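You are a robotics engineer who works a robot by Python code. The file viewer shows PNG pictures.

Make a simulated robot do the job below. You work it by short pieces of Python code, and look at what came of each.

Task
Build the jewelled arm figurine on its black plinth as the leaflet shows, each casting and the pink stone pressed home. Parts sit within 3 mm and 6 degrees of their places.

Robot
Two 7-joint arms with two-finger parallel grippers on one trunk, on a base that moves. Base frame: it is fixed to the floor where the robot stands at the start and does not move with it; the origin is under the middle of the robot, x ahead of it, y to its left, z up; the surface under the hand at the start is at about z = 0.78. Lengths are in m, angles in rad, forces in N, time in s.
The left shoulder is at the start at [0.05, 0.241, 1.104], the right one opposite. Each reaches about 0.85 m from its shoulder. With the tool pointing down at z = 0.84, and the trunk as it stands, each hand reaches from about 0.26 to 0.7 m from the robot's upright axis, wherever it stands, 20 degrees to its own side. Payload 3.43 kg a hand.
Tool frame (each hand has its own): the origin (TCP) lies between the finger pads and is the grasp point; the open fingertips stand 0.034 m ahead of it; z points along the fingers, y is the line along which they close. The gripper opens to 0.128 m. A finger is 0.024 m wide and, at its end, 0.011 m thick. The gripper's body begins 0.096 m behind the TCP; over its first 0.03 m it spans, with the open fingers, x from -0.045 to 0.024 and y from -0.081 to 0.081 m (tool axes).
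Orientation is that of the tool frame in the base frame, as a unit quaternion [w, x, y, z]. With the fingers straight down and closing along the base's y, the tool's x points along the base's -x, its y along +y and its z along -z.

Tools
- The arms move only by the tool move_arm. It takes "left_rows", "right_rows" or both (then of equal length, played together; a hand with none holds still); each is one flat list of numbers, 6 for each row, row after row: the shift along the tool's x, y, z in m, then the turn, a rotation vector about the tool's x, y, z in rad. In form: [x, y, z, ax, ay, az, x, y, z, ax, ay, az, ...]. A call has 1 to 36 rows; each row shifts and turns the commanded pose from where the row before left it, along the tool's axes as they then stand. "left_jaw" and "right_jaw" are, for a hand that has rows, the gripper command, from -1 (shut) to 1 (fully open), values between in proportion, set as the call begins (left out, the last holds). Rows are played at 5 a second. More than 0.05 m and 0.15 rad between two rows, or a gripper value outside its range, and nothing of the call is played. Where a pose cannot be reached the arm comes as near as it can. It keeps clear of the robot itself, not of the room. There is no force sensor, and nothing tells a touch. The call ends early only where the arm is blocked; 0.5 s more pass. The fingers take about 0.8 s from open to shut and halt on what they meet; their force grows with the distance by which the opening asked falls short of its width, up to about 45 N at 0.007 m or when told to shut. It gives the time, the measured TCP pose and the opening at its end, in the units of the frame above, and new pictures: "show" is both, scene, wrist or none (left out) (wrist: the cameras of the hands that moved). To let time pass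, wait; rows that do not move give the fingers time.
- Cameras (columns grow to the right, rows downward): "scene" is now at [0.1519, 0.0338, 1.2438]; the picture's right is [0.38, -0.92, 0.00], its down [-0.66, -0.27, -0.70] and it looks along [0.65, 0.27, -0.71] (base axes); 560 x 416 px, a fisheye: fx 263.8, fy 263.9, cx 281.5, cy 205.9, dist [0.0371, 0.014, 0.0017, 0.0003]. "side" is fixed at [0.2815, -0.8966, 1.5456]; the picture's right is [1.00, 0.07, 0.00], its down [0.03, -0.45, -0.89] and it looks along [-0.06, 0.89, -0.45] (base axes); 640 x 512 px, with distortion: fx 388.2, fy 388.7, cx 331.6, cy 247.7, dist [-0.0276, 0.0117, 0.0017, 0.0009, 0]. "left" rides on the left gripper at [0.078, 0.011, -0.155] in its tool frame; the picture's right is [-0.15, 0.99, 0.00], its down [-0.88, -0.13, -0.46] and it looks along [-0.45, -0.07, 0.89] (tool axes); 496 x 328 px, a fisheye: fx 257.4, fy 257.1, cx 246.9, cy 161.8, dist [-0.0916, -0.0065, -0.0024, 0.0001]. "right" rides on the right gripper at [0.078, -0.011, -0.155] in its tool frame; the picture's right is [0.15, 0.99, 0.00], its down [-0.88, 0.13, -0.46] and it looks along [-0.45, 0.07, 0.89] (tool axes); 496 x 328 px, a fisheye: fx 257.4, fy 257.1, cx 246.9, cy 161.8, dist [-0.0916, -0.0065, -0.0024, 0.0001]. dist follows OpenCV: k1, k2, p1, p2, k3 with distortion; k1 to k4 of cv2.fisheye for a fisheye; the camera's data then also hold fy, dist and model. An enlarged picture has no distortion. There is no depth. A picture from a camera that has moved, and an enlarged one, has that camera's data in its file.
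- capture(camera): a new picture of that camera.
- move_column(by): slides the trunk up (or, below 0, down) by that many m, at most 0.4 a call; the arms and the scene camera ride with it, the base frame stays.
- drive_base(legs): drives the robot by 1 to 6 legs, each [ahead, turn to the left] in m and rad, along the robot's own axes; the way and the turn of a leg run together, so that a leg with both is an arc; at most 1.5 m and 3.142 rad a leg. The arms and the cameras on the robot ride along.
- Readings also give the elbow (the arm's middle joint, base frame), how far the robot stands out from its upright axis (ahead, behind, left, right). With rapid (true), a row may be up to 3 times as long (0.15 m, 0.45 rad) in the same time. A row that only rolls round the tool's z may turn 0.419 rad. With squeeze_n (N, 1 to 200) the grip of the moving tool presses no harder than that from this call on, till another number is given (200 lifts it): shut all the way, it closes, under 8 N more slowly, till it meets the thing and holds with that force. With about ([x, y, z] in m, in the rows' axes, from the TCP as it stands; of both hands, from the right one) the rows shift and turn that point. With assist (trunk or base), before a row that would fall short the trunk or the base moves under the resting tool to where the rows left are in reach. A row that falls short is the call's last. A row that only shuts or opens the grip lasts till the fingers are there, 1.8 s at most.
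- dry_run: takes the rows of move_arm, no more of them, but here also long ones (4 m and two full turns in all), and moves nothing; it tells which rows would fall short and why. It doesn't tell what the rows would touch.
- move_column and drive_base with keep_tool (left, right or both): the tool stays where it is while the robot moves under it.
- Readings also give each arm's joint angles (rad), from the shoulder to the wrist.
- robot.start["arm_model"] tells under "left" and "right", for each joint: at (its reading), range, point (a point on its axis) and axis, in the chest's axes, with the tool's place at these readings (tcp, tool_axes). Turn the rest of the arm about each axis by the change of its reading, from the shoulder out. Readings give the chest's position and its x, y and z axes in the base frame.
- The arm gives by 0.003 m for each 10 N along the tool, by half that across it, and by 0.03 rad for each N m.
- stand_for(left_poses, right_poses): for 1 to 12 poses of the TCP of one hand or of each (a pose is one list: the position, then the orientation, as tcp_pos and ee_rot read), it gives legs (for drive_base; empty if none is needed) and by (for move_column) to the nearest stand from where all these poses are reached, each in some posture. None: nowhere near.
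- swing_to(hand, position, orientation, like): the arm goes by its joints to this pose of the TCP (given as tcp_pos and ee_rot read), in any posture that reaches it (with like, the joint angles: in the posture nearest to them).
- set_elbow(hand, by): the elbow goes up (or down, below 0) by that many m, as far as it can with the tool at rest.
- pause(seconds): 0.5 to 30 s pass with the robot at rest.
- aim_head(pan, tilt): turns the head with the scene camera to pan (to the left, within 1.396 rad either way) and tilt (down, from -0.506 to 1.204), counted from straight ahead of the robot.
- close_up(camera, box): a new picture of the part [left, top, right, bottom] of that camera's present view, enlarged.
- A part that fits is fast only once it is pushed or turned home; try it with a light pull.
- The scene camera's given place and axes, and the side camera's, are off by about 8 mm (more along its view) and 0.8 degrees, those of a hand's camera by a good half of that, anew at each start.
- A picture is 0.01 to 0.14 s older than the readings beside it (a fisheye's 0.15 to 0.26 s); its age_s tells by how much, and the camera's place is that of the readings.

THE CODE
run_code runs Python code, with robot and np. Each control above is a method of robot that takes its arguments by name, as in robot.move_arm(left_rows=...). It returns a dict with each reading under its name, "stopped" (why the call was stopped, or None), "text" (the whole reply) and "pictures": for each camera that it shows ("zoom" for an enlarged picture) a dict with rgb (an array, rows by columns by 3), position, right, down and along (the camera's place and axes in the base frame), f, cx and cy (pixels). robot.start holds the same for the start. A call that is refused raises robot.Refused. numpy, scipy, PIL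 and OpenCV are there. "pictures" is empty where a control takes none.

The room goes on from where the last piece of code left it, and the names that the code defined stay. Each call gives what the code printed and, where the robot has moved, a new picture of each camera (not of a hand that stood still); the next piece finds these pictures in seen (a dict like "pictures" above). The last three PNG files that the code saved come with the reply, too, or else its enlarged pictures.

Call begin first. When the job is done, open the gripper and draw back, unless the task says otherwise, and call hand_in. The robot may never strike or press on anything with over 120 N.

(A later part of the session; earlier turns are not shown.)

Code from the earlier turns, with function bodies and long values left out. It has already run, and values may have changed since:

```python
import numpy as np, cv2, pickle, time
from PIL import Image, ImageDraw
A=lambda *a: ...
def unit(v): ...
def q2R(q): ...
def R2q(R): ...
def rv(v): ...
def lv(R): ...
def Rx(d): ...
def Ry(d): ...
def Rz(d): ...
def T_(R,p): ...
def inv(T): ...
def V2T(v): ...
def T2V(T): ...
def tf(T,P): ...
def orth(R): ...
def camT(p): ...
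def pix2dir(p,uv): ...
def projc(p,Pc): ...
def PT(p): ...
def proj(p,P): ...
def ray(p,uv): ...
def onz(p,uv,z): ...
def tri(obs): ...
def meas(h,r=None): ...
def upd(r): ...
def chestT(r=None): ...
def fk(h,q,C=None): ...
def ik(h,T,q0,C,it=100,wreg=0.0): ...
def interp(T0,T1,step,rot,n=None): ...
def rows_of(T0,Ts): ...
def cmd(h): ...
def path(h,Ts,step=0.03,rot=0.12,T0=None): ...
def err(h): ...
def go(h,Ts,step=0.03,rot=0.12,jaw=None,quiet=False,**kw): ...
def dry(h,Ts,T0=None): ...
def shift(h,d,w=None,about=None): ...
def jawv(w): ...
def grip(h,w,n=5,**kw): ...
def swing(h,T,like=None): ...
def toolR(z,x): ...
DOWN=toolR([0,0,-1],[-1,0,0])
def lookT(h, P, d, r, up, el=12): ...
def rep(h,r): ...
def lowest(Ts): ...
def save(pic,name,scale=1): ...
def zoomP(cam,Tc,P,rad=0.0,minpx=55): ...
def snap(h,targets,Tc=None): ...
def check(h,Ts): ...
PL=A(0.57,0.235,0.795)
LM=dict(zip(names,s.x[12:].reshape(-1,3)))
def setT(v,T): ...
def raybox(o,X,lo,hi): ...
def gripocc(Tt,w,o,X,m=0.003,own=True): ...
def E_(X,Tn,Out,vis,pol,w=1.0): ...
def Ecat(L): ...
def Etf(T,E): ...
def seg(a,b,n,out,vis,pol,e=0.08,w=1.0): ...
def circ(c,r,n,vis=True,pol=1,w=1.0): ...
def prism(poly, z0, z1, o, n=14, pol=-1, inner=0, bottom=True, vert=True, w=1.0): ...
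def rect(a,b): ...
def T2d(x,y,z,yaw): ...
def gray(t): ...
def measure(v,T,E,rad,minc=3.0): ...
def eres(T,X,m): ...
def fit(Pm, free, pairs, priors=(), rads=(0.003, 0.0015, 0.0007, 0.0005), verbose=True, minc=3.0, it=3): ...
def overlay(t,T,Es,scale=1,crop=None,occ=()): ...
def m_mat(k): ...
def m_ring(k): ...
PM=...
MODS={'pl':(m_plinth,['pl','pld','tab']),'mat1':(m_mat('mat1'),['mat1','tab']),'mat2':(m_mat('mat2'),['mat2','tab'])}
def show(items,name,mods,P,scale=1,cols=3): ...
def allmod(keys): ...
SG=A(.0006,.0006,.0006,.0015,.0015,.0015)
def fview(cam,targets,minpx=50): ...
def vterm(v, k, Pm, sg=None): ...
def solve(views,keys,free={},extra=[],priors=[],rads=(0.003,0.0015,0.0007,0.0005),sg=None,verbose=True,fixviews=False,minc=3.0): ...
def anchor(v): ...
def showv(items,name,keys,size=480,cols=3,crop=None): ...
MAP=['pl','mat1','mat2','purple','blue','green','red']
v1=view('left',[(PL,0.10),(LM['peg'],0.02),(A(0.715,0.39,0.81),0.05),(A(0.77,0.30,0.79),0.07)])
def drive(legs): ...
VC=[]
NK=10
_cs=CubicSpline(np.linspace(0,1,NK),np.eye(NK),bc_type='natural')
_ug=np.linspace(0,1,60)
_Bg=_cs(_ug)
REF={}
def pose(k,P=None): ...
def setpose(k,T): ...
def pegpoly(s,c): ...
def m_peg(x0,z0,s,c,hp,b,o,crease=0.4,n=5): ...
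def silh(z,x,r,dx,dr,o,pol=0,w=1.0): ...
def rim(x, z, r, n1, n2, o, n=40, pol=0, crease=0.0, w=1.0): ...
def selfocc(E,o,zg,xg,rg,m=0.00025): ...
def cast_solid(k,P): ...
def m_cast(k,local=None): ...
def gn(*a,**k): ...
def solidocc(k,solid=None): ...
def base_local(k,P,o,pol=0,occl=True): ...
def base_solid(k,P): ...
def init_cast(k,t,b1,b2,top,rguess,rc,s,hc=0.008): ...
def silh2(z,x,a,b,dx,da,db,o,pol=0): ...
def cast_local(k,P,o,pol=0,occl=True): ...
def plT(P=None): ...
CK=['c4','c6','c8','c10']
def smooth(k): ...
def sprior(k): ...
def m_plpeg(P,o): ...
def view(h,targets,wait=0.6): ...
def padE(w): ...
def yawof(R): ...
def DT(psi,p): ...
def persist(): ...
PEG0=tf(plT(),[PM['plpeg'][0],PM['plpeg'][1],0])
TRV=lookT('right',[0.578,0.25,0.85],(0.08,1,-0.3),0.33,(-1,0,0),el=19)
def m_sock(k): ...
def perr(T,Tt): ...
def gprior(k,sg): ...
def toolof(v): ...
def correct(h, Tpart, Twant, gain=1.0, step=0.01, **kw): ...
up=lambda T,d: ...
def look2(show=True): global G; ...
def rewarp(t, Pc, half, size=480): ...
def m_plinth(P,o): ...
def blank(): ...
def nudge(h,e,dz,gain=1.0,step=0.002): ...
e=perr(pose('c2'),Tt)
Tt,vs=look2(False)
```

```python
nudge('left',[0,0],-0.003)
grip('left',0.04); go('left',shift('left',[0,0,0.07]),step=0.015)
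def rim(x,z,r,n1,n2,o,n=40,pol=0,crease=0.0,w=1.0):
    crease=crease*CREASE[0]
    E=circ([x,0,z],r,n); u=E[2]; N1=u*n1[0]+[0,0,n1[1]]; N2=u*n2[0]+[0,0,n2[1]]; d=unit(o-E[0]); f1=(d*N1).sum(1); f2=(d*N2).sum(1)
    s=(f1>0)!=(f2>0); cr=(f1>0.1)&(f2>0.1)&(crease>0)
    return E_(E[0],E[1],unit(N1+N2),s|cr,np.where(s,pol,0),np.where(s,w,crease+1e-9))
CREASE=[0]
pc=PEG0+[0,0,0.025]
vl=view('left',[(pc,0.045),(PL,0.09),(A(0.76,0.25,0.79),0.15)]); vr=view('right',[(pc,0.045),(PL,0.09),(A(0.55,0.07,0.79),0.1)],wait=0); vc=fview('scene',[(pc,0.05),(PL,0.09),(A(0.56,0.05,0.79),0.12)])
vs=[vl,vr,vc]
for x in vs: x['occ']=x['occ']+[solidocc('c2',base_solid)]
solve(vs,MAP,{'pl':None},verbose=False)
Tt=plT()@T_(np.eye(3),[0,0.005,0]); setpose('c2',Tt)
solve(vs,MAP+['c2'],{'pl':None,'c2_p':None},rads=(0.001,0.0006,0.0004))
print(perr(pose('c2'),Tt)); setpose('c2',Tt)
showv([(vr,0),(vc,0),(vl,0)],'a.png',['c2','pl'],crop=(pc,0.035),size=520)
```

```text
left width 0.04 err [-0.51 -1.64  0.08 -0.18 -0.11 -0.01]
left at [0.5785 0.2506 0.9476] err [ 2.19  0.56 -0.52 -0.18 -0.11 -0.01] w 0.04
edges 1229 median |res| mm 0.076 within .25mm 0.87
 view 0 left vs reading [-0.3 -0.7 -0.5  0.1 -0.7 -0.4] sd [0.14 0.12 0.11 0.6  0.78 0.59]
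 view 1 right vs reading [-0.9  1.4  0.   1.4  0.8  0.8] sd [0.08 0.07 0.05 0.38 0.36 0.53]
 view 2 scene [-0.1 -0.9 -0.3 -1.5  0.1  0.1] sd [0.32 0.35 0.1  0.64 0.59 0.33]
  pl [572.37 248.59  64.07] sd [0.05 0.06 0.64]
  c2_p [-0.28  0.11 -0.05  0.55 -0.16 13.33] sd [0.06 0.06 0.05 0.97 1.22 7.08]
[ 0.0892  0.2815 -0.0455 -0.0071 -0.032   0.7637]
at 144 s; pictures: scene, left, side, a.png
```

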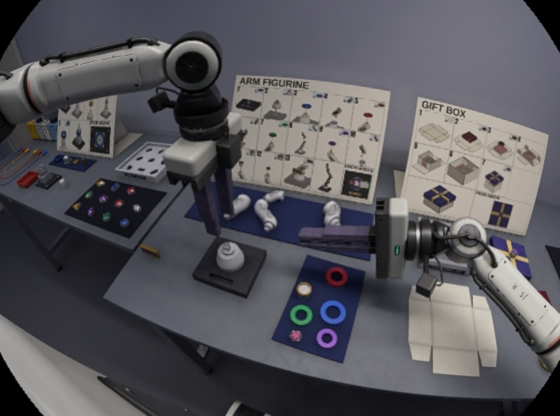

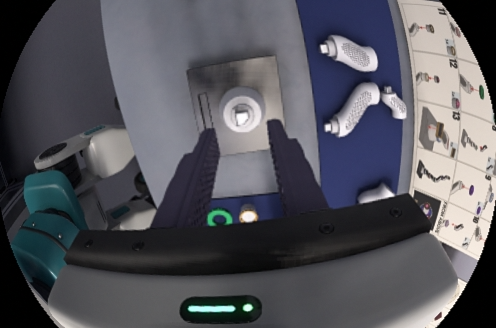

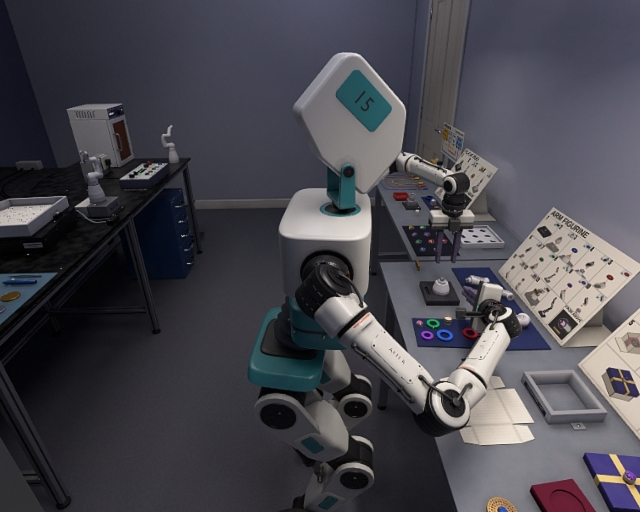

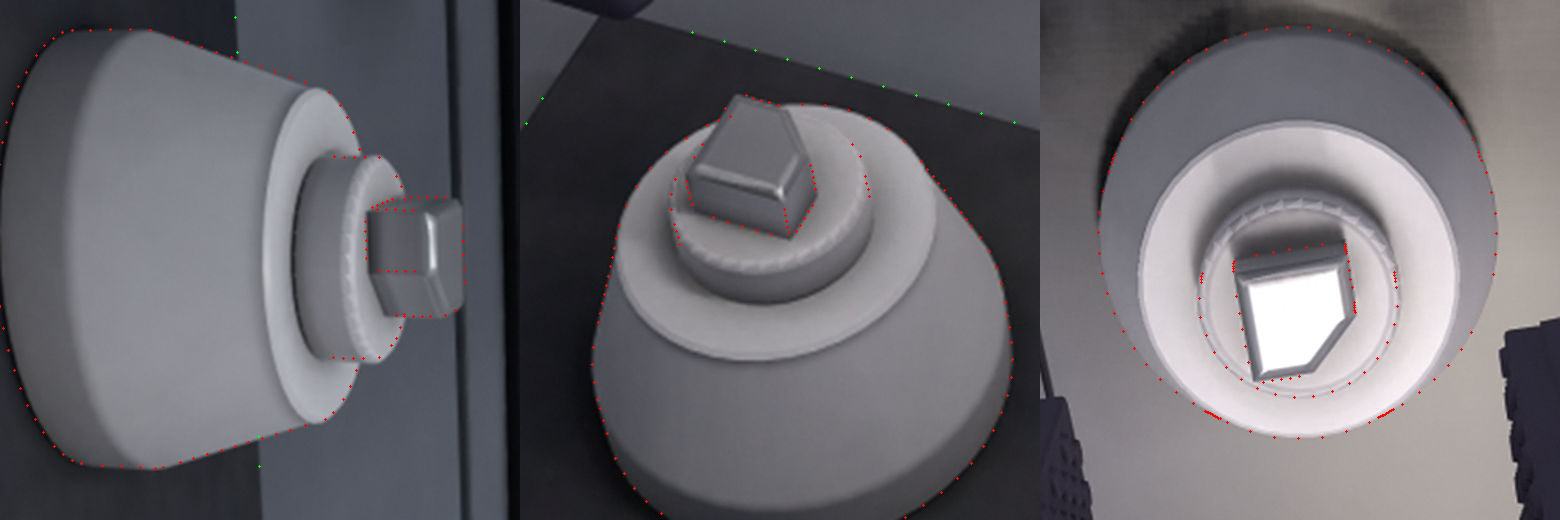

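```python
lib10 = r'''
ATT=[]   # parts on the plinth, bottom up; their REF is relative to the plinth
RINGS=['blue','red','green','purple']; RT=0.0084
def pose(k,P=None):
    P=P or PM; T=REF[k]@V2T(P[k+'_p']); return plT(P)@T if k in ATT else T
def setpose(k,T): REF[k]=inv(plT())@T if k in ATT else T.copy(); PM[k+'_p']=np.zeros(6)
def attach(k,T=None):
    T=pose(k) if T is None else T
    if k not in ATT: ATT.append(k); MODS[k]=(MODS[k][0],MODS[k][1]+['pl'])
    setpose(k,T)
def ring_local(k,P,o,pol=0,occl=True):
    return circ([0,0,RT],P[k][3],48,vis=bool(o[2]>RT+0.01),pol=0)
def ring_solid(k,P): return A(0,RT),np.zeros(2),np.full(2,P[k][3])
SOLID={'c2':base_solid,**{k:cast_solid for k in CK},**{k:ring_solid for k in RINGS}}
def occ_of(k):
    def oc(o,X):
        Ti=inv(pose(k)); zg,xg,rg=SOLID[k](k,PM); Xl=tf(Ti,X); ol=tf(Ti,o); d=unit(ol-Xl); c=A(xg.mean(),0,zg[-1]/2); R=np.hypot(zg[-1]/2,rg.max()+np.ptp(xg)/2)+0.012
        s0=((c-Xl)*d).sum(1); near=(np.linalg.norm(Xl+d*s0[:,None]-c,axis=1)<R)&(s0>-R); out=np.zeros(len(X),bool)
        if near.any():
            s=s0[near][:,None]+np.linspace(-R,R,90)[None]; Q=Xl[near][:,None]+d[near][:,None]*s[...,None]; z=Q[...,2]; m=0.0005
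            out[near]=((s>0.001)&(z>zg[0]+m)&(z<zg[-1]-m)&(np.hypot(Q[...,0]-np.interp(z,zg,xg),Q[...,1])<np.minimum(np.interp(z-m,zg,rg),np.interp(z+m,zg,rg))-m)).any(1)
        return out
    return oc
LOOSE=RINGS+CK
def mapkeys(): return ['pl','mat1','mat2']+LOOSE
def seat(k):
    # pose of the next casting's socket on casting k
    h,hc=PM[k+'_s'][:2]; dx=PM[k+'_x'][-1] if k+'_x' in PM else 0; return pose(k)@T_(np.eye(3),[dx,0,h+hc])
def shoulder(k): return seat(k)@T_(np.eye(3),[0,0,-PM[k+'_s'][1]])
HELD={'k':None,'h':'left','G':None}
def survey(foc,rad=0.045,cams=('left','right','scene'),gs=(.0007,.0007,.0007,.01,.01,.01),verbose=False,more=[],freepl=True,free={},priors=[],fine=(0.0012,0.0006,0.0004)):
    k=HELD['k']; h=HELD['h']; vs=[]; upd(robot.pause(seconds=0.6))
    for c in cams:
        tg=[(foc,rad)]+more+[(PL,0.09)]
        if foc[2]>0.93 and np.hypot(*(foc-PL)[:2])<0.1: tg.append((A([*PL[:2],0.83],[*PL[:2],foc[2]]),0.05))
        if c=='scene': vs.append(fview(c,tg+[(A(0.56,0.05,0.79),0.12)]))
        else: vs.append(view(c,tg+[(A(0.56,0.07,0.79),0.11),(A(0.76,0.25,0.79),0.16)],wait=0))
    vh=[v for v in vs if v['cam']==h]
    if k: setpose(k,(toolof(vh[0]) if vh else meas(h))@HELD['G'])
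    for v in vs: v['occ']=v['occ']+[occ_of(j) for j in ATT+LOOSE+([k] if k else [])]
    pl0=PM['pl'].copy(); fr={'pl':None} if freepl else {}; pr=[((lambda P:(P['pl']-pl0)/A(.002,.002,.02)),['pl'])] if freepl else []
    solve(vs,mapkeys()+ATT,fr,priors=pr,rads=(0.003,0.0015,0.0007),verbose=False)
    fr.update(free); pr=pr+list(priors)
    if k:
        setpose(k,(toolof(vh[0]) if vh else meas(h))@HELD['G']); fr[k+'_p']=None; pr=pr+gprior(k,gs)
    solve(vs,mapkeys()+ATT+([k] if k else []),fr,priors=pr,rads=fine,verbose=verbose)
    s='plinth %s'%((PM['pl']-pl0)*1000).round(1)
    if vh:
        s+=' tool-cmd %s'%perr(toolof(vh[0]),cmd(h)).round(2)
        if k: Gn=inv(toolof(vh[0]))@pose(k); s+=' dG %s'%perr(Gn,HELD['G']).round(1); HELD['G']=Gn
    print(s); return vs
def fingerclear(c,w,alpha,obs):
    a=np.radians(alpha); u=A(np.cos(a),np.sin(a)); t=A(-u[1],u[0]); m=1
    for p,r in obs:
        d=A(p)[:2]-A(c)[:2]; x=abs(d@u); y=abs(d@t); m=min(m,np.hypot(max(w/2-x,x-w/2-0.012,0),max(y-0.012,0))-r)
    return m
'''
open('lib10.py','w').write(lib10)
Tc2=pose('c2')
exec(lib10)
for k in RINGS:
    setpose(k,T_(np.eye(3),PM[k][:3]-[0,0,RT])); MODS[k]=(m_cast(k,ring_local),[k+'_p'])
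attach('c2',plT()@T_(np.eye(3),[0,0.005,0]))
# carry the lying castings into the rescaled map
c0=A(0.5662,0.2,0.79)
solve(VC,['mat2','mat1','pl']+CK,{k+'_p':None for k in CK},rads=(0.001,0.0005),verbose=False) if False else None
vs=survey(PEG0+[0,0,0.025],free={k+'_p':[0,1,2] for k in CK},priors=sum([gprior(k,[.001]*6) for k in []],[]),verbose=True)
CUP=LM['cup'].copy(); STONE=LM['stone'].copy()
def obst(skip): return [(pose(k)[:3,3],PM[k][3]+0.0015) for k in RINGS if k in LOOSE and k!=skip]+[(CUP,0.0135),(STONE,0.011)]
for al in range(0,180,10): print(al,round(fingerclear(pose('blue')[:3,3],0.058,al,obst('blue'))*1000,1),end='; ')
TRP=TRV.copy(); TRP[:3,3]+=[-0.02,-0.27,0.05]
check('right',[TRP]); blank()
```

```text
edges 1835 median |res| mm 0.087 within .25mm 0.83
 view 0 left vs reading [-0.6 -0.8 -0.6 -0.   0.2  0.7] sd [0.12 0.09 0.1  0.5  0.59 0.4 ]
 view 1 right vs reading [-0.9  1.4  0.1  0.8  1.4  1.1] sd [0.07 0.06 0.04 0.32 0.31 0.43]
 view 2 scene [-0.2  0.7  0.1  1.2  0.3 -0.6] sd [0.28 0.3  0.09 0.55 0.51 0.29]
  pl [572.35 248.63  64.47] sd [0.05 0.05 0.63]
  c4_p [  0.18   1.04  -0.53   2.24 -31.57   0.3 ] sd [100. 100. 100.]
  c6_p [ -0.29   1.44  -0.3   -4.85   4.81 -10.65] sd [0.08 0.53 0.24]
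  c8_p [ 0.04  0.35  0.23 -6.02  1.66  4.01] sd [0.07 0.12 0.1 ]
  c10_p [  2.36   4.43  -0.04   2.07 -33.07  -7.17] sd [0.65 0.95 0.28]
plinth [-0.   0.   0.4] tool-cmd [ 0.58 -0.58 -0.84 -0.15 -0.16 -0.06]
0 -8.0; 10 -8.1; 20 -9.5; 30 -7.0; 40 -0.8; 50 6.0; 60 11.3; 70 9.2; 80 2.4; 90 -3.0; 100 -5.2; 110 -3.8; 120 -3.6; 130 -5.0; 140 -3.8; 150 -1.2; 160 -7.3; 170 -9.5; [ 0.6002 -0.1842  0.9501] low 0.823 [ 0.76  1.11 -0.77  1.67 -0.66  1.27 -2.8 ] 0.0
every row is in reach
at 145 s; pictures: scene, side, a.png
```

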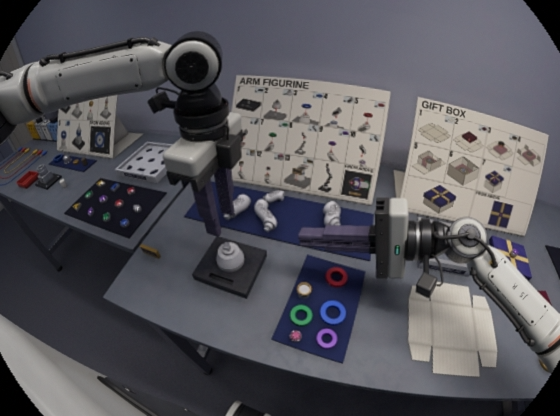

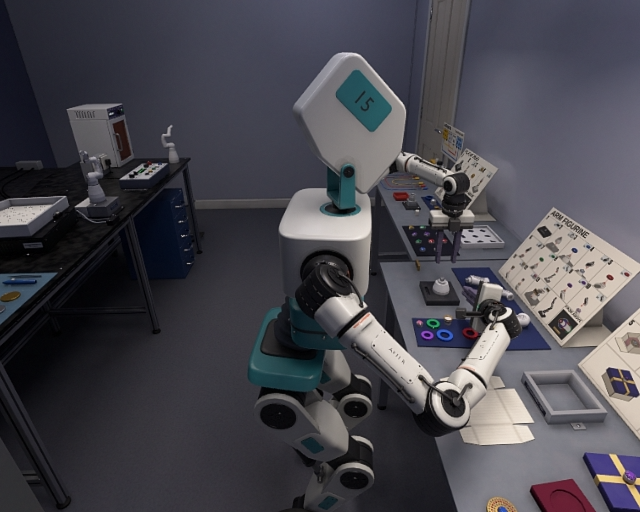

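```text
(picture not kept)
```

```python
plnow=PM['pl'].copy(); PM['pl']=A(0.57296,0.24941,0.06402)
PM['c10_p'][:3]=A(0.56,1.4,1.32)/1000; PM['c6_p'][:3]=A(.18,1.04,-.34)/1000; PM['c8_p'][:3]=A(.28,1.02,-.23)/1000
for x in VC+[v1]: x['occ']=x['occ'][:2]+[occ_of(j) for j in CK]
fr={};pr=[]
for k in CK:
    fr.update({k+'_p':None,k+'_s':[0,1,2,3,4,5] if k!='c10' else [0,3,4,5],k+'_x':range(1,NK),k+'_r':None,k+'_e':range(1,NK-1)}); pr+=smooth(k)+sprior(k)
solve(VC+[v1],mapkeys(),fr,priors=pr,rads=(0.0012,0.0006,0.0004),sg=SG*3,verbose=False)
PM['pl']=plnow
for k in CK: print(k,(PM[k+'_s']*1000).round(2),'dx',round(PM[k+'_x'][-1]*1000,2),'r',(PM[k+'_r'][[0,-1]]*1000).round(2),pose(k)[:3,3],'z',pose(k)[:3,2],'x',pose(k)[:3,0])
persist()
TRP=T_(interp(TRV,T_(DOWN,[0,0,0]),1,1,n=2)[0][:3,:3],[0.57,-0.22,0.96])
go('right',TRP)
def ring_hover(k,alpha,w):
    c=pose(k)[:3,3]; psi=alpha-90; T=DT(psi,c+[0,0,0.034+0.03]); Tm=DT(psi,[c[0],c[1],0.95]); return [Tm,T]
anchor(vs[0]); Ts=ring_hover('blue',62,0.06); check('left',Ts); go('left',Ts,jaw=jawv(0.06))
vs=survey(pose('blue')[:3,3],0.06,cams=('left',),freepl=False)
showv([(vs[0],0)],'a.png',RINGS)
```

```text
c4 [46.04  8.41 12.02 12.38  5.92  9.08  1.2   0.5   1.  ] dx 22.08 r [18.78 18.91] [0.8057 0.1053 0.8043] z [-0.6073 -0.7945  0.0016] x [-0.7944  0.6073  0.0014]
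c6 [55.97  8.6  10.47 10.9   3.39  8.26  1.2   0.5   1.  ] dx 18.03 r [16.88 16.9 ] [0.753  0.3111 0.8024] z [-0.9919 -0.1266 -0.004 ] x [-0.1266  0.9919  0.009 ]
c8 [62.13  8.55  8.98  9.01  3.34  8.84  1.2   0.5   1.  ] dx -41.84 r [14.87 14.88] [0.7584 0.2621 0.8004] z [-0.9988 -0.0497 -0.0037] x [-0.0497  0.9988 -0.0017]
c10 [37.99  0.    6.    8.03  3.36  9.05  1.2   0.5   1.  ] dx -19.98 r [12.34 12.36] [0.8078 0.2278 0.798 ] z [-0.1036  0.9946  0.002 ] x [0.9946 0.1036 0.0035]
right at [ 0.5707 -0.2226  0.9598] err [ 0.7  -2.6  -0.2  -0.24 -0.05  0.13] w 0.003
[0.5512 0.0243 0.95  ] low 0.912 [ 2.09  0.29 -1.87  1.83  2.03 -1.34  0.92] 0.0
[0.5512 0.0243 0.8492] low 0.815 [ 1.94  0.24 -2.01  1.87  1.84 -1.15  1.  ] 0.0
every row is in reach
left at [0.5503 0.0264 0.8474] err [-0.94  2.09 -1.84  0.06  0.22  0.09] w 0.0601
plinth [0. 0. 0.] tool-cmd [-0.6   1.22 -1.12 -0.13  0.14  0.02]
at 151 s; pictures: scene, right, left, side, a.png
```

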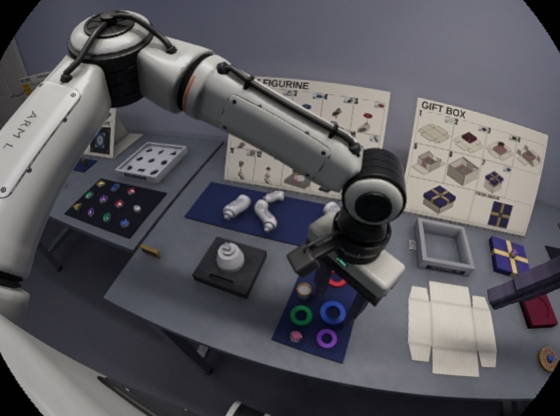

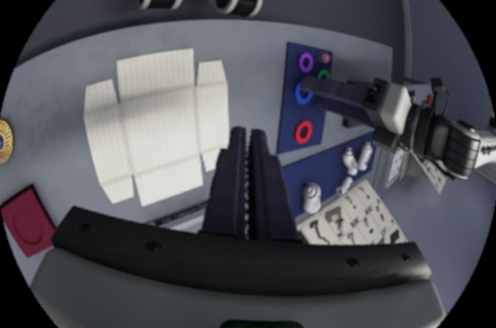

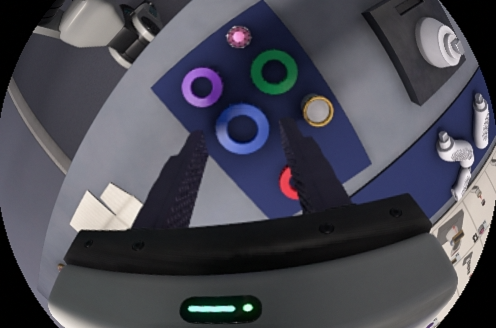

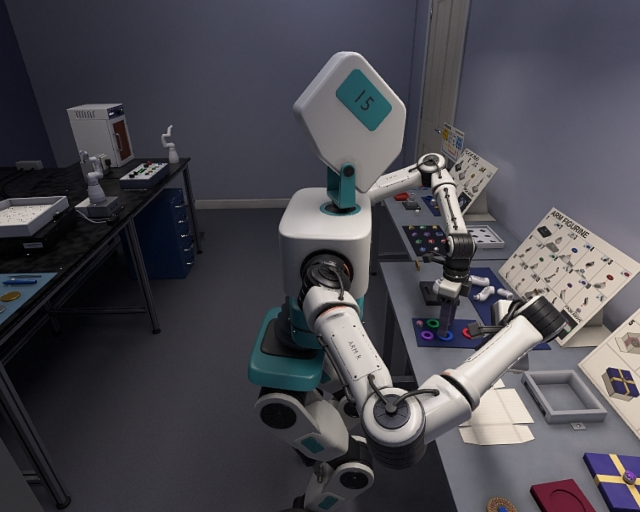

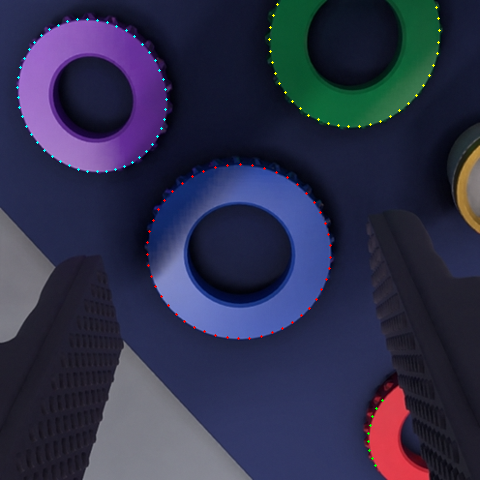

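```python
def approach(h,vs,Tgoal,foc,rad=0.04,pre=0.004,tol=0.6,n=3):
    # visual approach to a tool pose; first to 'pre' short of it
    anchor(vs[0]); back=lambda d: Tgoal@T_(np.eye(3),[0,0,-d])
    go(h,back(pre),step=0.008,quiet=True); vs=survey(foc,rad,cams=(h,),freepl=False)
    for i in range(n):
        correct(h,toolof(vs[0]),Tgoal,step=0.003); vs=survey(foc,rad,cams=(h,),freepl=False); e=perr(toolof(vs[0]),Tgoal); print(' off',e.round(2))
        if np.abs(e[:3]).max()<tol: break
    return vs
def take(k,h,vs,force,lift=0.03,n=8):
    HELD.update(k=k,h=h,G=inv(toolof(vs[0]))@pose(k))
    if k in LOOSE: LOOSE.remove(k)
    grip(h,0.0,n=n,squeeze_n=force); anchor(vs[0]); go(h,shift(h,[0,0,lift]),step=0.008)
def drop_held(): HELD.update(k=None,G=None)
c=pose('blue')[:3,3]
vs=approach('left',vs,DT(-28,c+[0,0,0.034+0.0015]),c,tol=0.8)
take('blue','left',vs,20)
vs=survey((meas('left')@HELD['G'])[:3,3],0.04,cams=('left',),freepl=False,gs=(.001,.001,.0005,.01,.01,.001)); print(HELD['G'])
showv([(vs[0],0)],'a.png',RINGS)
```

```text
plinth [0. 0. 0.] tool-cmd [ 1.81 -1.78  1.62 -0.13  0.13  0.02]
plinth [0. 0. 0.] tool-cmd [ 1.24 -2.33  0.57 -0.11 -0.22  0.09]
 off [-0.57 -0.55 -1.05  0.02 -0.35  0.07]
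plinth [0. 0. 0.] tool-cmd [ 0.57 -1.79  0.38 -0.24 -0.08  0.18]
 off [-0.67  0.55 -0.18 -0.14  0.14  0.09]
left width 0.046 err [ 0.4  -1.85  0.73 -0.19 -0.08  0.32]
left at [0.5511 0.0248 0.8505] err [ 0.53 -0.06 -0.05  0.06  0.    0.  ] w 0.046
plinth [0. 0. 0.] tool-cmd [ 0.66 -0.39  0.51  0.01  0.   -0.  ] dG [-0.   0.2 -0.1 -0.4 -0.3  0. ]
[[-0.8837  0.468   0.0058 -0.0009]
 [ 0.468   0.8837 -0.0096  0.0001]
 [-0.0096 -0.0057 -0.9999  0.0352]
 [ 0.      0.      0.      1.    ]]
at 160 s; pictures: scene, left, side, a.png
```

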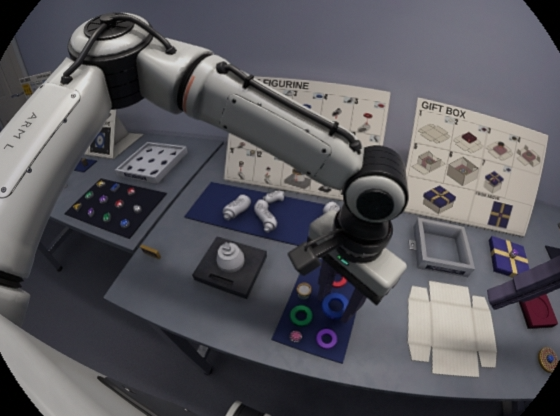

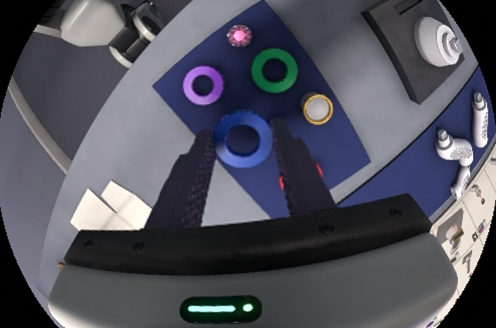

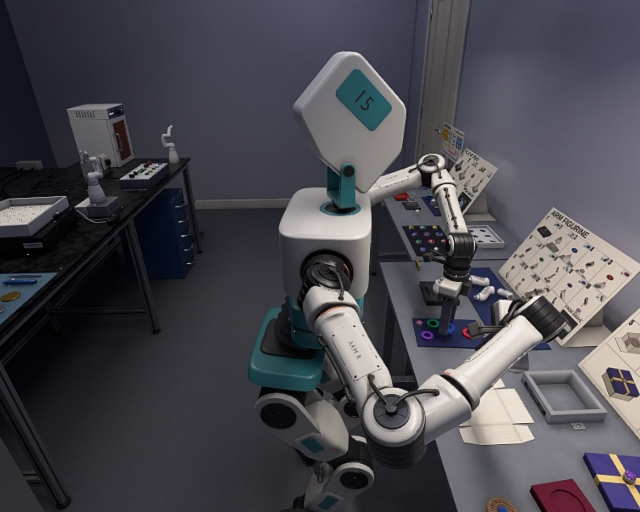

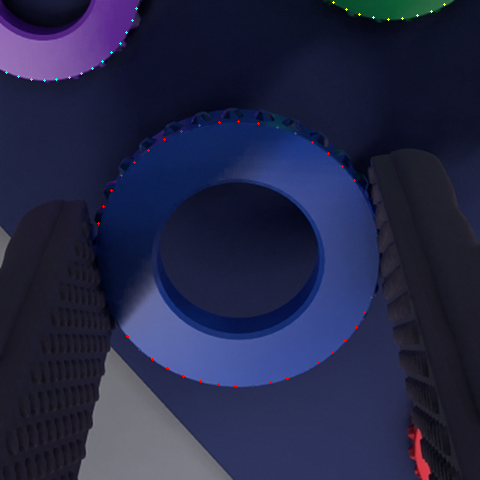

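```python
def ring_goal(k,on):
    T=shoulder(on); R=pose(k)[:3,:3]; y=yawof(T[:3,:3].T@R); return T@T_(Rz(y),[0,0,0])
def align(goal,dz,foc,tol=0.45,n=4,atol=0.7,rad=0.04,vs=None,**kw):
    k=HELD['k'];h=HELD['h']
    for i in range(n+1):
        if vs is None or i>0: vs=survey(foc,rad,**kw)
        e=perr(pose(k),goal()); print('  err',e.round(2))
        if (np.hypot(*e[:2])<tol and np.abs(e[3:]).max()<atol and abs(e[2]-dz*1000)<1.2) or i==n: break
        Tw=up(goal(),dz)
        if np.abs(e[3:]).max()<atol*0.6: Tw[:3,:3]=pose(k)[:3,:3]
        g=1.0 if np.hypot(*e[:2])>1.2 else 0.75
        Tw[:2,3]=pose(k)[:2,3]+g*(Tw[:2,3]-pose(k)[:2,3])
        correct(h,pose(k),Tw,step=0.003)
    return vs,e
anchor(vs[0]); sh=shoulder('c2')[:3,3]
go('left',[DT(-28,[0.551,0.025,0.95]),DT(-86,[sh[0],sh[1],0.95]),DT(-86,sh+[0,0,0.035+0.024])])
go('right',TRV)
RG=(.001,.001,.0007,.012,.012,.001)
vs,e=align(lambda:ring_goal('blue','c2'),0.012,sh+[0,0,0.015],gs=RG)
showv([(x,0) for x in vs],'a.png',['blue','c2'],size=400)
```

```text
left at [0.5792 0.2495 0.892 ] err [ 1.86  0.55 -1.98  0.24  0.09 -0.11] w 0.046
right at [0.6198 0.0878 0.8993] err [-0.44  2.03 -0.75 -0.2  -0.14 -0.07] w 0.003
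plinth [-0.1 -0.   0.5] tool-cmd [ 1.48  1.01 -1.24  0.24  0.11 -0.08] dG [-0.1  0.  -0.   0.4  0.7 -0. ]
  err [ 1.72  0.2  22.56  0.58  0.01 -0.  ]
plinth [0.1 0.  0.6] tool-cmd [-0.27 -0.19  1.42  0.36 -0.02 -0.06] dG [ 0.  -0.1  0.1  0.   0.  -0. ]
  err [-1.79 -1.15 14.62  0.12 -0.12 -0.  ]
plinth [ 0.  -0.  -0.5] tool-cmd [-0.47 -0.68  0.79  0.34 -0.1  -0.05] dG [ 0.   0.  -0.1  0.2  0.   0. ]
  err [-0.14 -0.45 11.47  0.13 -0.05 -0.  ]
plinth [0. 0. 0.] tool-cmd [-0.5  -0.92  0.37  0.34 -0.11 -0.04] dG [ 0.  0. -0.  0.  0.  0.]
  err [-0.07 -0.34 11.62  0.13 -0.05 -0.  ]
at 170 s; pictures: scene, right, left, side, a.png
```

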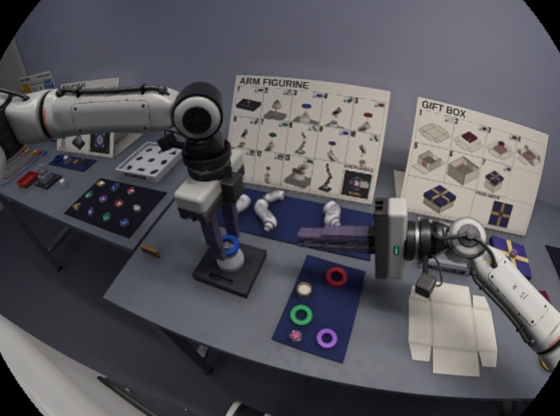

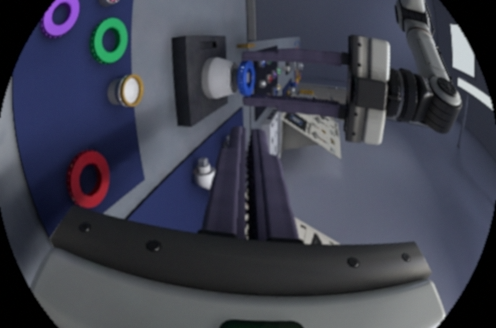

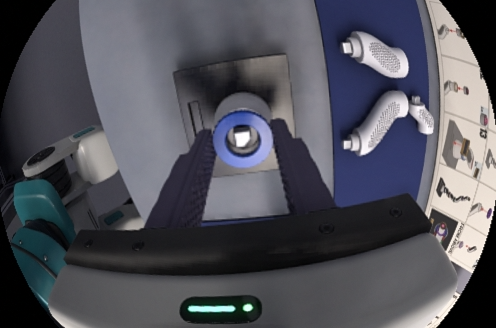

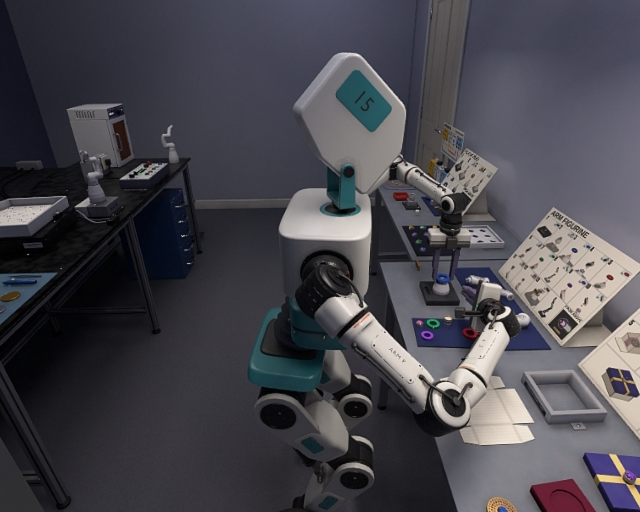

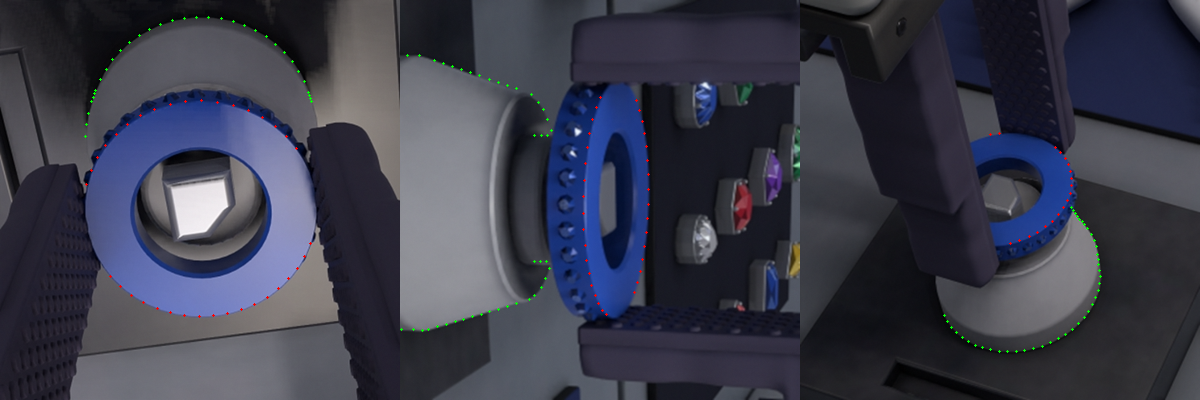

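```python
def lower(goal,foc,steps,rad=0.04,lat=0.7,**kw):
    k=HELD['k'];h=HELD['h']; e=perr(pose(k),goal())
    for z in steps:
        nudge(h,e*lat,z-e[2]/1000); vs=survey(foc,rad,**kw); e=perr(pose(k),goal()); print('  want',z*1000,'err',e.round(2))
        if e[2]-max(z,0)*1000>1.8: print('NOT FOLLOWING'); return vs,e,False
    return vs,e,True
vs,e,ok=lower(lambda:ring_goal('blue','c2'),sh+[0,0,0.01],[0.0055,-0.0005],gs=RG)
if ok and e[2]<0.8:
    grip('left',0.064); drop_held(); go('left',shift('left',[0,0,0.06]),step=0.012)
    attach('blue',ring_goal('blue','c2'))
    vs=survey(sh+[0,0,0.005],0.04,free={'blue_p':[0,1,2,3,4]}); print(PM['blue_p']*1000)
showv([(x,0) for x in vs],'a.png',['blue','c2'],size=400); persist()
```

```text
plinth [-0.   0.  -0.2] tool-cmd [-0.93  0.12  1.28  0.3  -0.12 -0.05] dG [-0.  -0.   0.1 -0.1 -0.4 -0. ]
  want 5.5 err [-0.45  0.89  6.33 -0.27 -0.18  0.  ]
plinth [ 0. -0.  0.] tool-cmd [-0.72  0.15  1.73  0.31 -0.09 -0.03] dG [ 0.  -0.  -0.1 -0.   0.  -0. ]
  want -0.5 err [ 0.04  0.33  0.   -0.23 -0.17  0.  ]
left width 0.0641 err [-0.57 -0.12  0.61  0.5  -0.07  0.05]
left at [0.5779 0.2511 0.9309] err [ 0.03  0.88  2.51  0.5  -0.07 -0.03] w 0.0641
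plinth [-0.   0.  -0.5] tool-cmd [ 0.58  1.18  2.35  0.34 -0.09 -0.09]
[-0.2649  0.2536 -0.5579  2.3245  5.1855  0.    ]
at 177 s; pictures: scene, left, side, a.png
```

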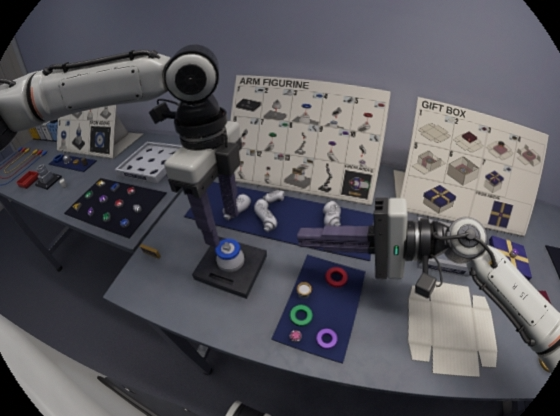

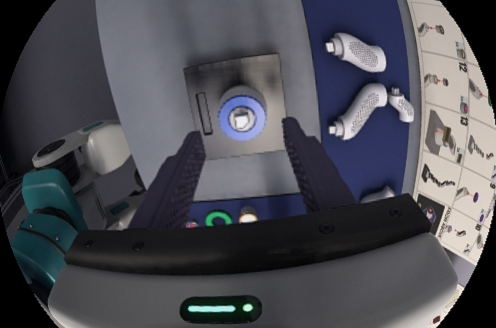

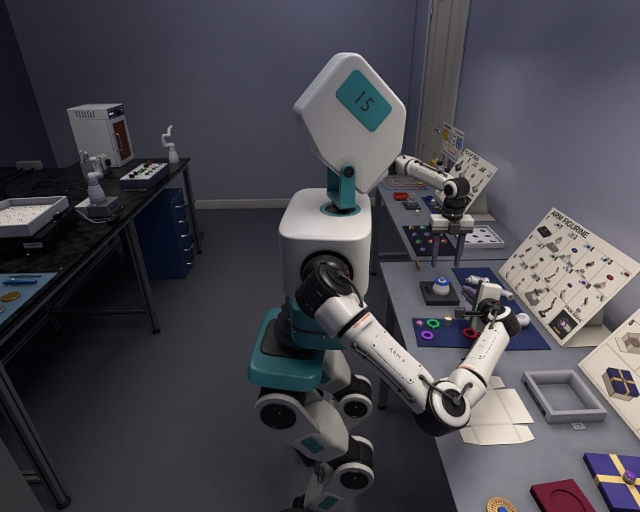

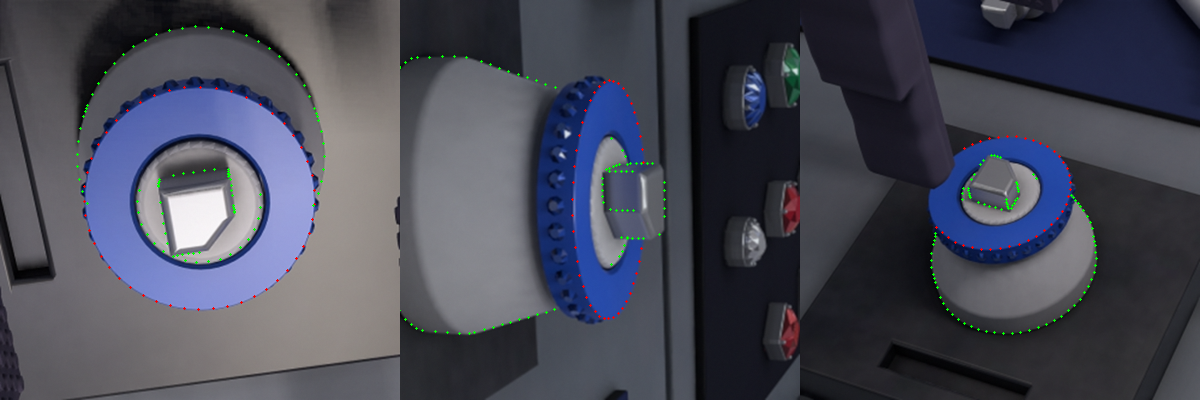

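```python
RT=0.008
for k in RINGS: PM[k+'_p'][2]+=0.0004
def outline(k):
    u=np.linspace(0,1,200); B=_cs(u); h=PM[k+'_s'][0]; x=B@PM[k+'_x']; a=B@(PM[k+'_r']+PM[k+'_e']); return np.c_[x-a,u*h],np.c_[x+a,u*h]
def gripgeo(k,phi,s):
    # s: pad centre along the tube from mid-height; returns width, centre, contacts
    h=PM[k+'_s'][0]; f=np.radians(phi); u=A(np.sin(f),np.cos(f)); n=A(np.cos(f),-np.sin(f)); Lo,Ro=outline(k); c0=(Lo[110]+Ro[110])/2; c=c0+s*u
    l=(Lo-c)@np.c_[u,n]; r=(Ro-c)@np.c_[u,n]; l=l[np.abs(l[:,0])<0.012]; r=r[np.abs(r[:,0])<0.012]; i=l[:,1].argmin(); j=r[:,1].argmax()
    return r[j,1]-l[i,1], c+n*(r[j,1]+l[i,1])/2, (l[i,0],r[j,0])
for k in CK:
    print(k)
    sg=np.sign(PM[k+'_x'][-1])
    for s in(-0.004,0,0.004,0.008):
        ph=np.arange(0,65,0.5)*sg; w=A([gripgeo(k,p,s)[0] for p in ph]); i=w.argmin(); g=gripgeo(k,ph[i],s)
        print('  s',s,'phi',ph[i],'w %.1f'%(w[i]*1000),'centre',(g[1]*1000).round(1),'contacts-3',(A(gripgeo(k,ph[i]-3,s)[2])*1000).round(0),'+3',(A(gripgeo(k,ph[i]+3,s)[2])*1000).round(0))
im=Image.new('RGB',(1200,330),'white'); d=ImageDraw.Draw(im)
for i,k in enumerate(CK):
    for O in outline(k): d.line([(150+300*i+(x-PM[k+'_x'][-1]/2)*3500,300-z*3500) for x,z in O],fill='black')
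im.save('a.png')
```

```text
c4
  s -0.004 phi 29.5 w 41.8 centre [ 6.7 22.3] contacts-3 [-12.  12.] +3 [-12. -12.]
  s 0 phi 34.0 w 39.9 centre [ 9.4 25.5] contacts-3 [-12.  12.] +3 [-12. -12.]
  s 0.004 phi 39.0 w 36.9 centre [12.3 28.2] contacts-3 [-12.  12.] +3 [  7. -12.]
  s 0.008 phi 44.0 w 36.4 centre [14.5 31.6] contacts-3 [ 3. 12.] +3 [  2. -12.]
c6
  s -0.004 phi 25.5 w 34.8 centre [ 6.5 27.4] contacts-3 [-11.  12.] +3 [ -7. -12.]
  s 0 phi 29.5 w 33.6 centre [ 8.5 30.9] contacts-3 [-12.  12.] +3 [ 12. -12.]
  s 0.004 phi 28.0 w 34.1 centre [10.4 34.4] contacts-3 [-12.  12.] +3 [12.  8.]
  s 0.008 phi 24.5 w 35.1 centre [12.2 38. ] contacts-3 [-12.   9.] +3 [11.  7.]
c8
  s -0.004 phi -51.0 w 27.5 centre [-16.9  31.8] contacts-3 [-12.  12.] +3 [ 12. -12.]
  s 0 phi -52.5 w 26.6 centre [-20.   34.3] contacts-3 [-12.  12.] +3 [ 12. -12.]
  s 0.004 phi -52.0 w 26.8 centre [-23.1  36.8] contacts-3 [-12.  12.] +3 [ 12. -12.]
  s 0.008 phi -48.5 w 28.1 centre [-26.4  39.2] contacts-3 [10. 12.] +3 [ 12. -12.]
c10
  s -0.004 phi -30.0 w 29.7 centre [-5.4 17.7] contacts-3 [-11.  -8.] +3 [12. -8.]
  s 0 phi -35.5 w 28.5 centre [-7.9 20.9] contacts-3 [-12. -12.] +3 [ 12. -12.]
  s 0.004 phi -41.5 w 25.9 centre [-10.7  23.6] contacts-3 [-12.   8.] +3 [ 12. -12.]
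  s 0.008 phi -47.5 w 24.2 centre [-13.3  26.7] contacts-3 [-12.   3.] +3 [10.  4.]
at 177 s; pictures: a.png
```

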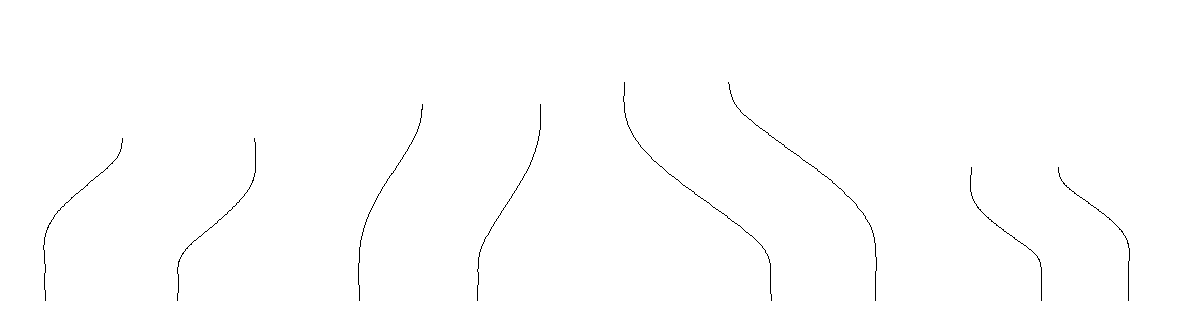

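```python
lib11 = r'''
def grasp(k,phi,s,t,d):
    w,c,_=gripgeo(k,phi,s); f=np.radians(phi); tt=np.radians(t); u=A(np.sin(f),0,np.cos(f)); Y=A(0,1,0); a=np.cos(tt)*Y-np.sin(tt)*u; x=np.cos(tt)*u+np.sin(tt)*Y
    return T_(np.c_[x,np.cross(a,x),a],A(c[0],0,c[1])-a*(0.034-d)),w
def fingerpts(w):
    P=[]
    for sg in(-1,1):
        for z in np.r_[np.linspace(0.034,0.004,11),-0.01,-0.03,-0.06,-0.096]:
            th=0.011 if z>0.012 else 0.018
            for x in np.linspace(-.012,.012,9):
                for y in np.linspace(0,th,6): P.append((x,sg*(w/2+y),z))
    return A(P)
BODY=A([(x,y,z) for x in np.linspace(-.045,.024,4) for y in np.linspace(-.081,.081,9) for z in(-.096,-.13,-.16)]+[(x,y,z) for x in(.055,.08,.10) for y in(-.035,0,.035) for z in(-.135,-.16,-.185)]+[(.047*np.cos(t),.047*np.sin(t),z) for t in np.arange(0,6.28,.785) for z in(-.19,-.236,-.28)])
def surf(k):
    zg,xg,rg=SOLID[k](k,PM); z=np.unique(np.r_[zg,np.arange(0,zg[-1],0.001)]); x=np.interp(z,zg,xg); r=np.interp(z,zg,rg); a=r.copy()
    if k in CK: a=r+np.interp(z,_ug*PM[k+'_s'][0],_Bg@PM[k+'_e'],right=0)
    if k in RINGS: r=r+0.0005; a=r
    t=np.arange(0,6.283,0.07); P=[np.stack([x[:,None]+a[:,None]*np.cos(t),r[:,None]*np.sin(t),z[:,None]+0*t],-1).reshape(-1,3)]
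    if k in RINGS: P+=[np.c_[q*np.cos(t),q*np.sin(t),RT+0*t] for q in np.arange(0.01,r[0],0.001)]
    return np.concatenate(P)
from scipy.spatial import cKDTree
def dist(Pw,parts):
    return min(cKDTree(tf(T,surf(k))).query(Pw)[0].min() for k,T in parts)
def armpts(h,q,C):
    _,p,_=fk(h,q,C); s=np.linspace(0,1,8)[:,None]; return np.r_[p[1]+(p[3]-p[1])*s,p[3]+(p[5]-p[3])*s]
def leafd(P):
    # distance in front of the leaflet's plane
    n=unit(np.cross(A(0.8711,-0.0006,0.7938)-A(0.8243,0.4234,0.792),A(0.9885,0.4509,1.0473)-A(0.8243,0.4234,0.792))); return ((P-A(0.8243,0.4234,0.787))@n).min()
'''
open('lib11.py','w').write(lib11); exec(lib11)
# nominal tower
NOM={'c2':pose('c2')}
def nseat(k): h,hc=PM[k+'_s'][:2]; return NOM[k]@T_(np.eye(3),[PM[k+'_x'][-1] if k!='c2' else 0,0,h+hc])
prev='c2'
for k,rg in zip(CK,RINGS): NOM[k]=nseat(prev); NOM[rg]=up(NOM[k],-0.0085); prev=k
GR={'c4':(43,0.007,15,0.0135),'c6':(29,0.001,15,0.012),'c8':(-52,0.001,15,0.0102),'c10':(-46,0.007,12,0.0085)}
for k,rg,below in zip(CK,RINGS,['c2','c4','c6','c8']):
    g,w=grasp(k,*GR[k]); Tp=pose(k)@g; Tq=NOM[k]@g
    print(k,'w %.1f'%(w*1000),'pick',Tp[:3,3],'psi %.0f'%yawof(Tp[:3,:3]@DOWN.T),'tip over mat %.1f'%((tf(Tp,fingerpts(w))[:,2].min()-0.7856)*1000),'neigh %.1f'%(1000*dist(tf(Tp,fingerpts(w+0.012)),[(j,pose(j)) for j in CK[CK.index(k)+1:]] or [('c2',NOM['c2'])])),'self(open) %.1f'%(1000*dist(tf(Tp,fingerpts(w+0.012)),[(k,pose(k))])),'leaflet %.0f'%(1000*leafd(tf(Tp,np.r_[BODY,fingerpts(w+.012)]))))
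    print('    place',Tq[:3,3],'a',Tq[:3,2],'finger-tower %.1f'%(1000*min(dist(tf(Tq,fingerpts(w+o)),[(rg,NOM[rg]),(below,NOM[below])]) for o in(0,0.012))),'body over table %.0f'%((tf(Tq,BODY)[:,2].min()-0.781)*1000))
```

```text
c4 w 36.5 pick [0.7708 0.0884 0.8242] psi 10 tip over mat 2.6 neigh 87.6 self(open) 3.7 leaflet 60
    place [0.5587 0.2302 0.8782] a [ 0.9526  0.2383 -0.1893] finger-tower 2.4 body over table 28
c6 w 33.7 pick [0.715  0.3179 0.8236] psi -22 tip over mat 1.8 neigh 13.8 self(open) 5.7 leaflet 76
    place [0.5583 0.2139 0.9347] a [ 0.9559  0.1874 -0.2264] finger-tower 7.9 body over table 98
c8 w 26.8 pick [0.7209 0.2347 0.8233] psi 55 tip over mat 1.7 neigh 24.5 self(open) 6.0 leaflet 76
    place [0.5553 0.2331 1.0013] a [ 0.977  -0.1414 -0.1593] finger-tower 9.0 body over table 145
c10 w 24.4 pick [0.7883 0.2555 0.8229] psi -38 tip over mat 1.5 neigh 151.5 self(open) 3.8 leaflet 19
    place [0.5513 0.2656 1.0628] a [ 0.9857 -0.0863 -0.1444] finger-tower 1.8 body over table 207
at 177 s; pictures: none, as the robot has not moved
```

```python
go('right',TRP)
anchor(vs[0])
g,w=grasp('c4',*GR['c4']); Tp=pose('c4')@g
back=lambda T,d: T@T_(np.eye(3),[0,0,-d])
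Ts=[DT(-50,[0.64,0.17,0.96]),back(Tp,0.10),back(Tp,0.045)]
check('left',Ts); go('left',Ts,jaw=jawv(w+0.018))
foc=tf(pose('c4'),[0.011,0,0.03])
vs=survey(foc,0.05,cams=('left',),freepl=False)
showv([(vs[0],0)],'a.png',['c4'])
```

```text
right at [ 0.5716 -0.2199  0.9607] err [ 1.6   0.1   0.7   0.11 -0.16 -0.28] w 0.003
[0.64 0.17 0.96] low 0.901 [ 2.04  0.62 -1.91  1.68  1.94 -1.48  0.1 ] 0.0
[0.7455 0.0842 0.9208] low 0.885 [ 1.97  0.26 -2.03  1.37  1.78 -1.23  1.2 ] 0.0
[0.7594 0.0865 0.8677] low 0.832 [ 1.87  0.23 -2.07  1.31  1.73 -1.14  1.2 ] 0.0
every row is in reach
left at [0.7582 0.0855 0.8651] err [-1.22 -1.01 -2.56 -0.34  0.44 -0.16] w 0.0539
plinth [0. 0. 0.] tool-cmd [-0.86 -1.62 -2.24 -0.17  0.18 -0.16]
at 184 s; pictures: scene, right, left, side, a.png
```

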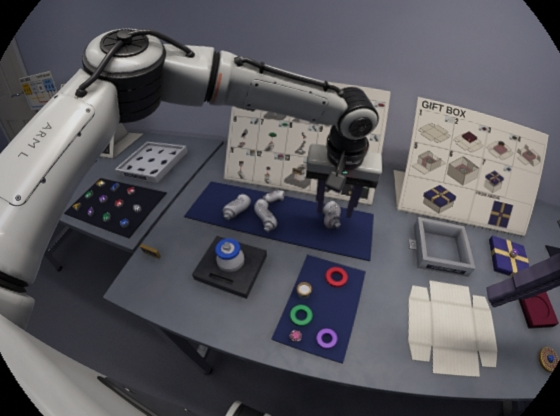

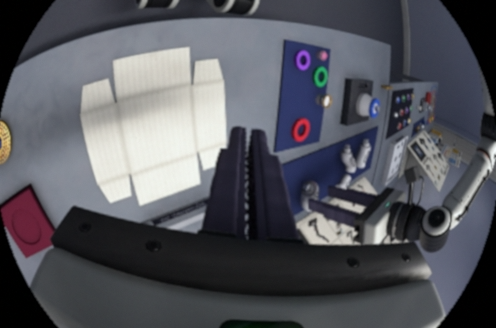

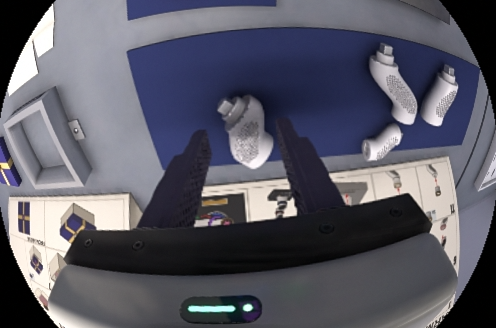

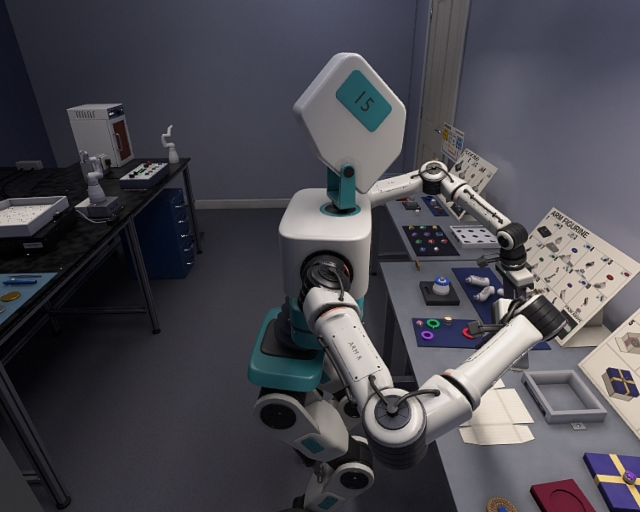

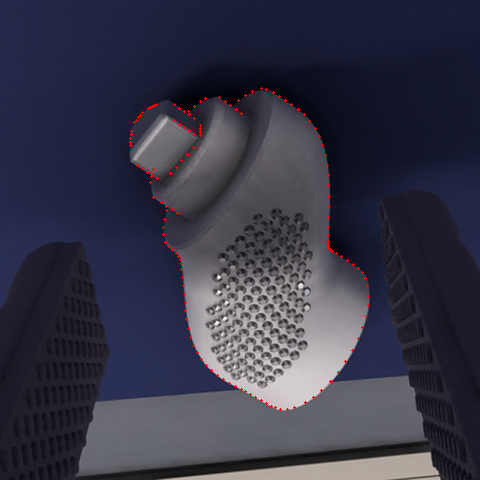

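```python
vs=approach('left',vs,Tp,foc,rad=0.05,tol=0.8)
take('c4','left',vs,45,lift=0.05)
G0=HELD['G'].copy()
foc=tf(meas('left')@HELD['G'],[0.011,0,0.03])
vs=survey(foc,0.05,cams=('left','scene','right'),freepl=False,gs=(.002,.002,.002,.06,.06,.06),fine=(0.003,0.002,0.0012,0.0006,0.0004),verbose=True)
showv([(x,0) for x in vs],'a.png',['c4'],size=440)
```

```text
plinth [0. 0. 0.] tool-cmd [ 0.61  0.05  1.85 -0.03 -0.25 -0.14]
plinth [0. 0. 0.] tool-cmd [-0.16  0.57  1.7  -0.07 -0.47  0.23]
 off [-0.78  0.53 -0.15 -0.04 -0.22  0.37]
left width 0.0349 err [-0.59  1.02  1.88 -0.05 -0.48  0.32]
left at [0.7712 0.0879 0.8737] err [ 1.18 -1.06 -0.31  0.01  0.1   0.09] w 0.0349
edges 2455 median |res| mm 0.117 within .25mm 0.77
 view 0 left vs reading [ 0.3  0.1  0.5  0.3 -1.   0.9] sd [0.05 0.05 0.1  0.4  0.55 0.23]
 view 1 scene [-0. -0.  0. -0.  0. -0.] sd [0.21 0.2  0.06 0.37 0.36 0.2 ]
 view 2 right vs reading [-0.7 -0.3  0.1 -0.1  2.4 -0.1] sd [0.09 0.06 0.13 0.19 0.25 0.13]
  c4_p [ 0.04  0.01 -0.38 -2.9   9.79  0.42] sd [0.08 0.12 0.08 3.06 1.56 5.29]
plinth [0. 0. 0.] tool-cmd [ 1.16 -0.37 -0.61  0.02  0.08  0.02] dG [-0.2  0.3  0.2  0.  -0.1  0.6]
at 193 s; pictures: scene, left, side, a.png
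```

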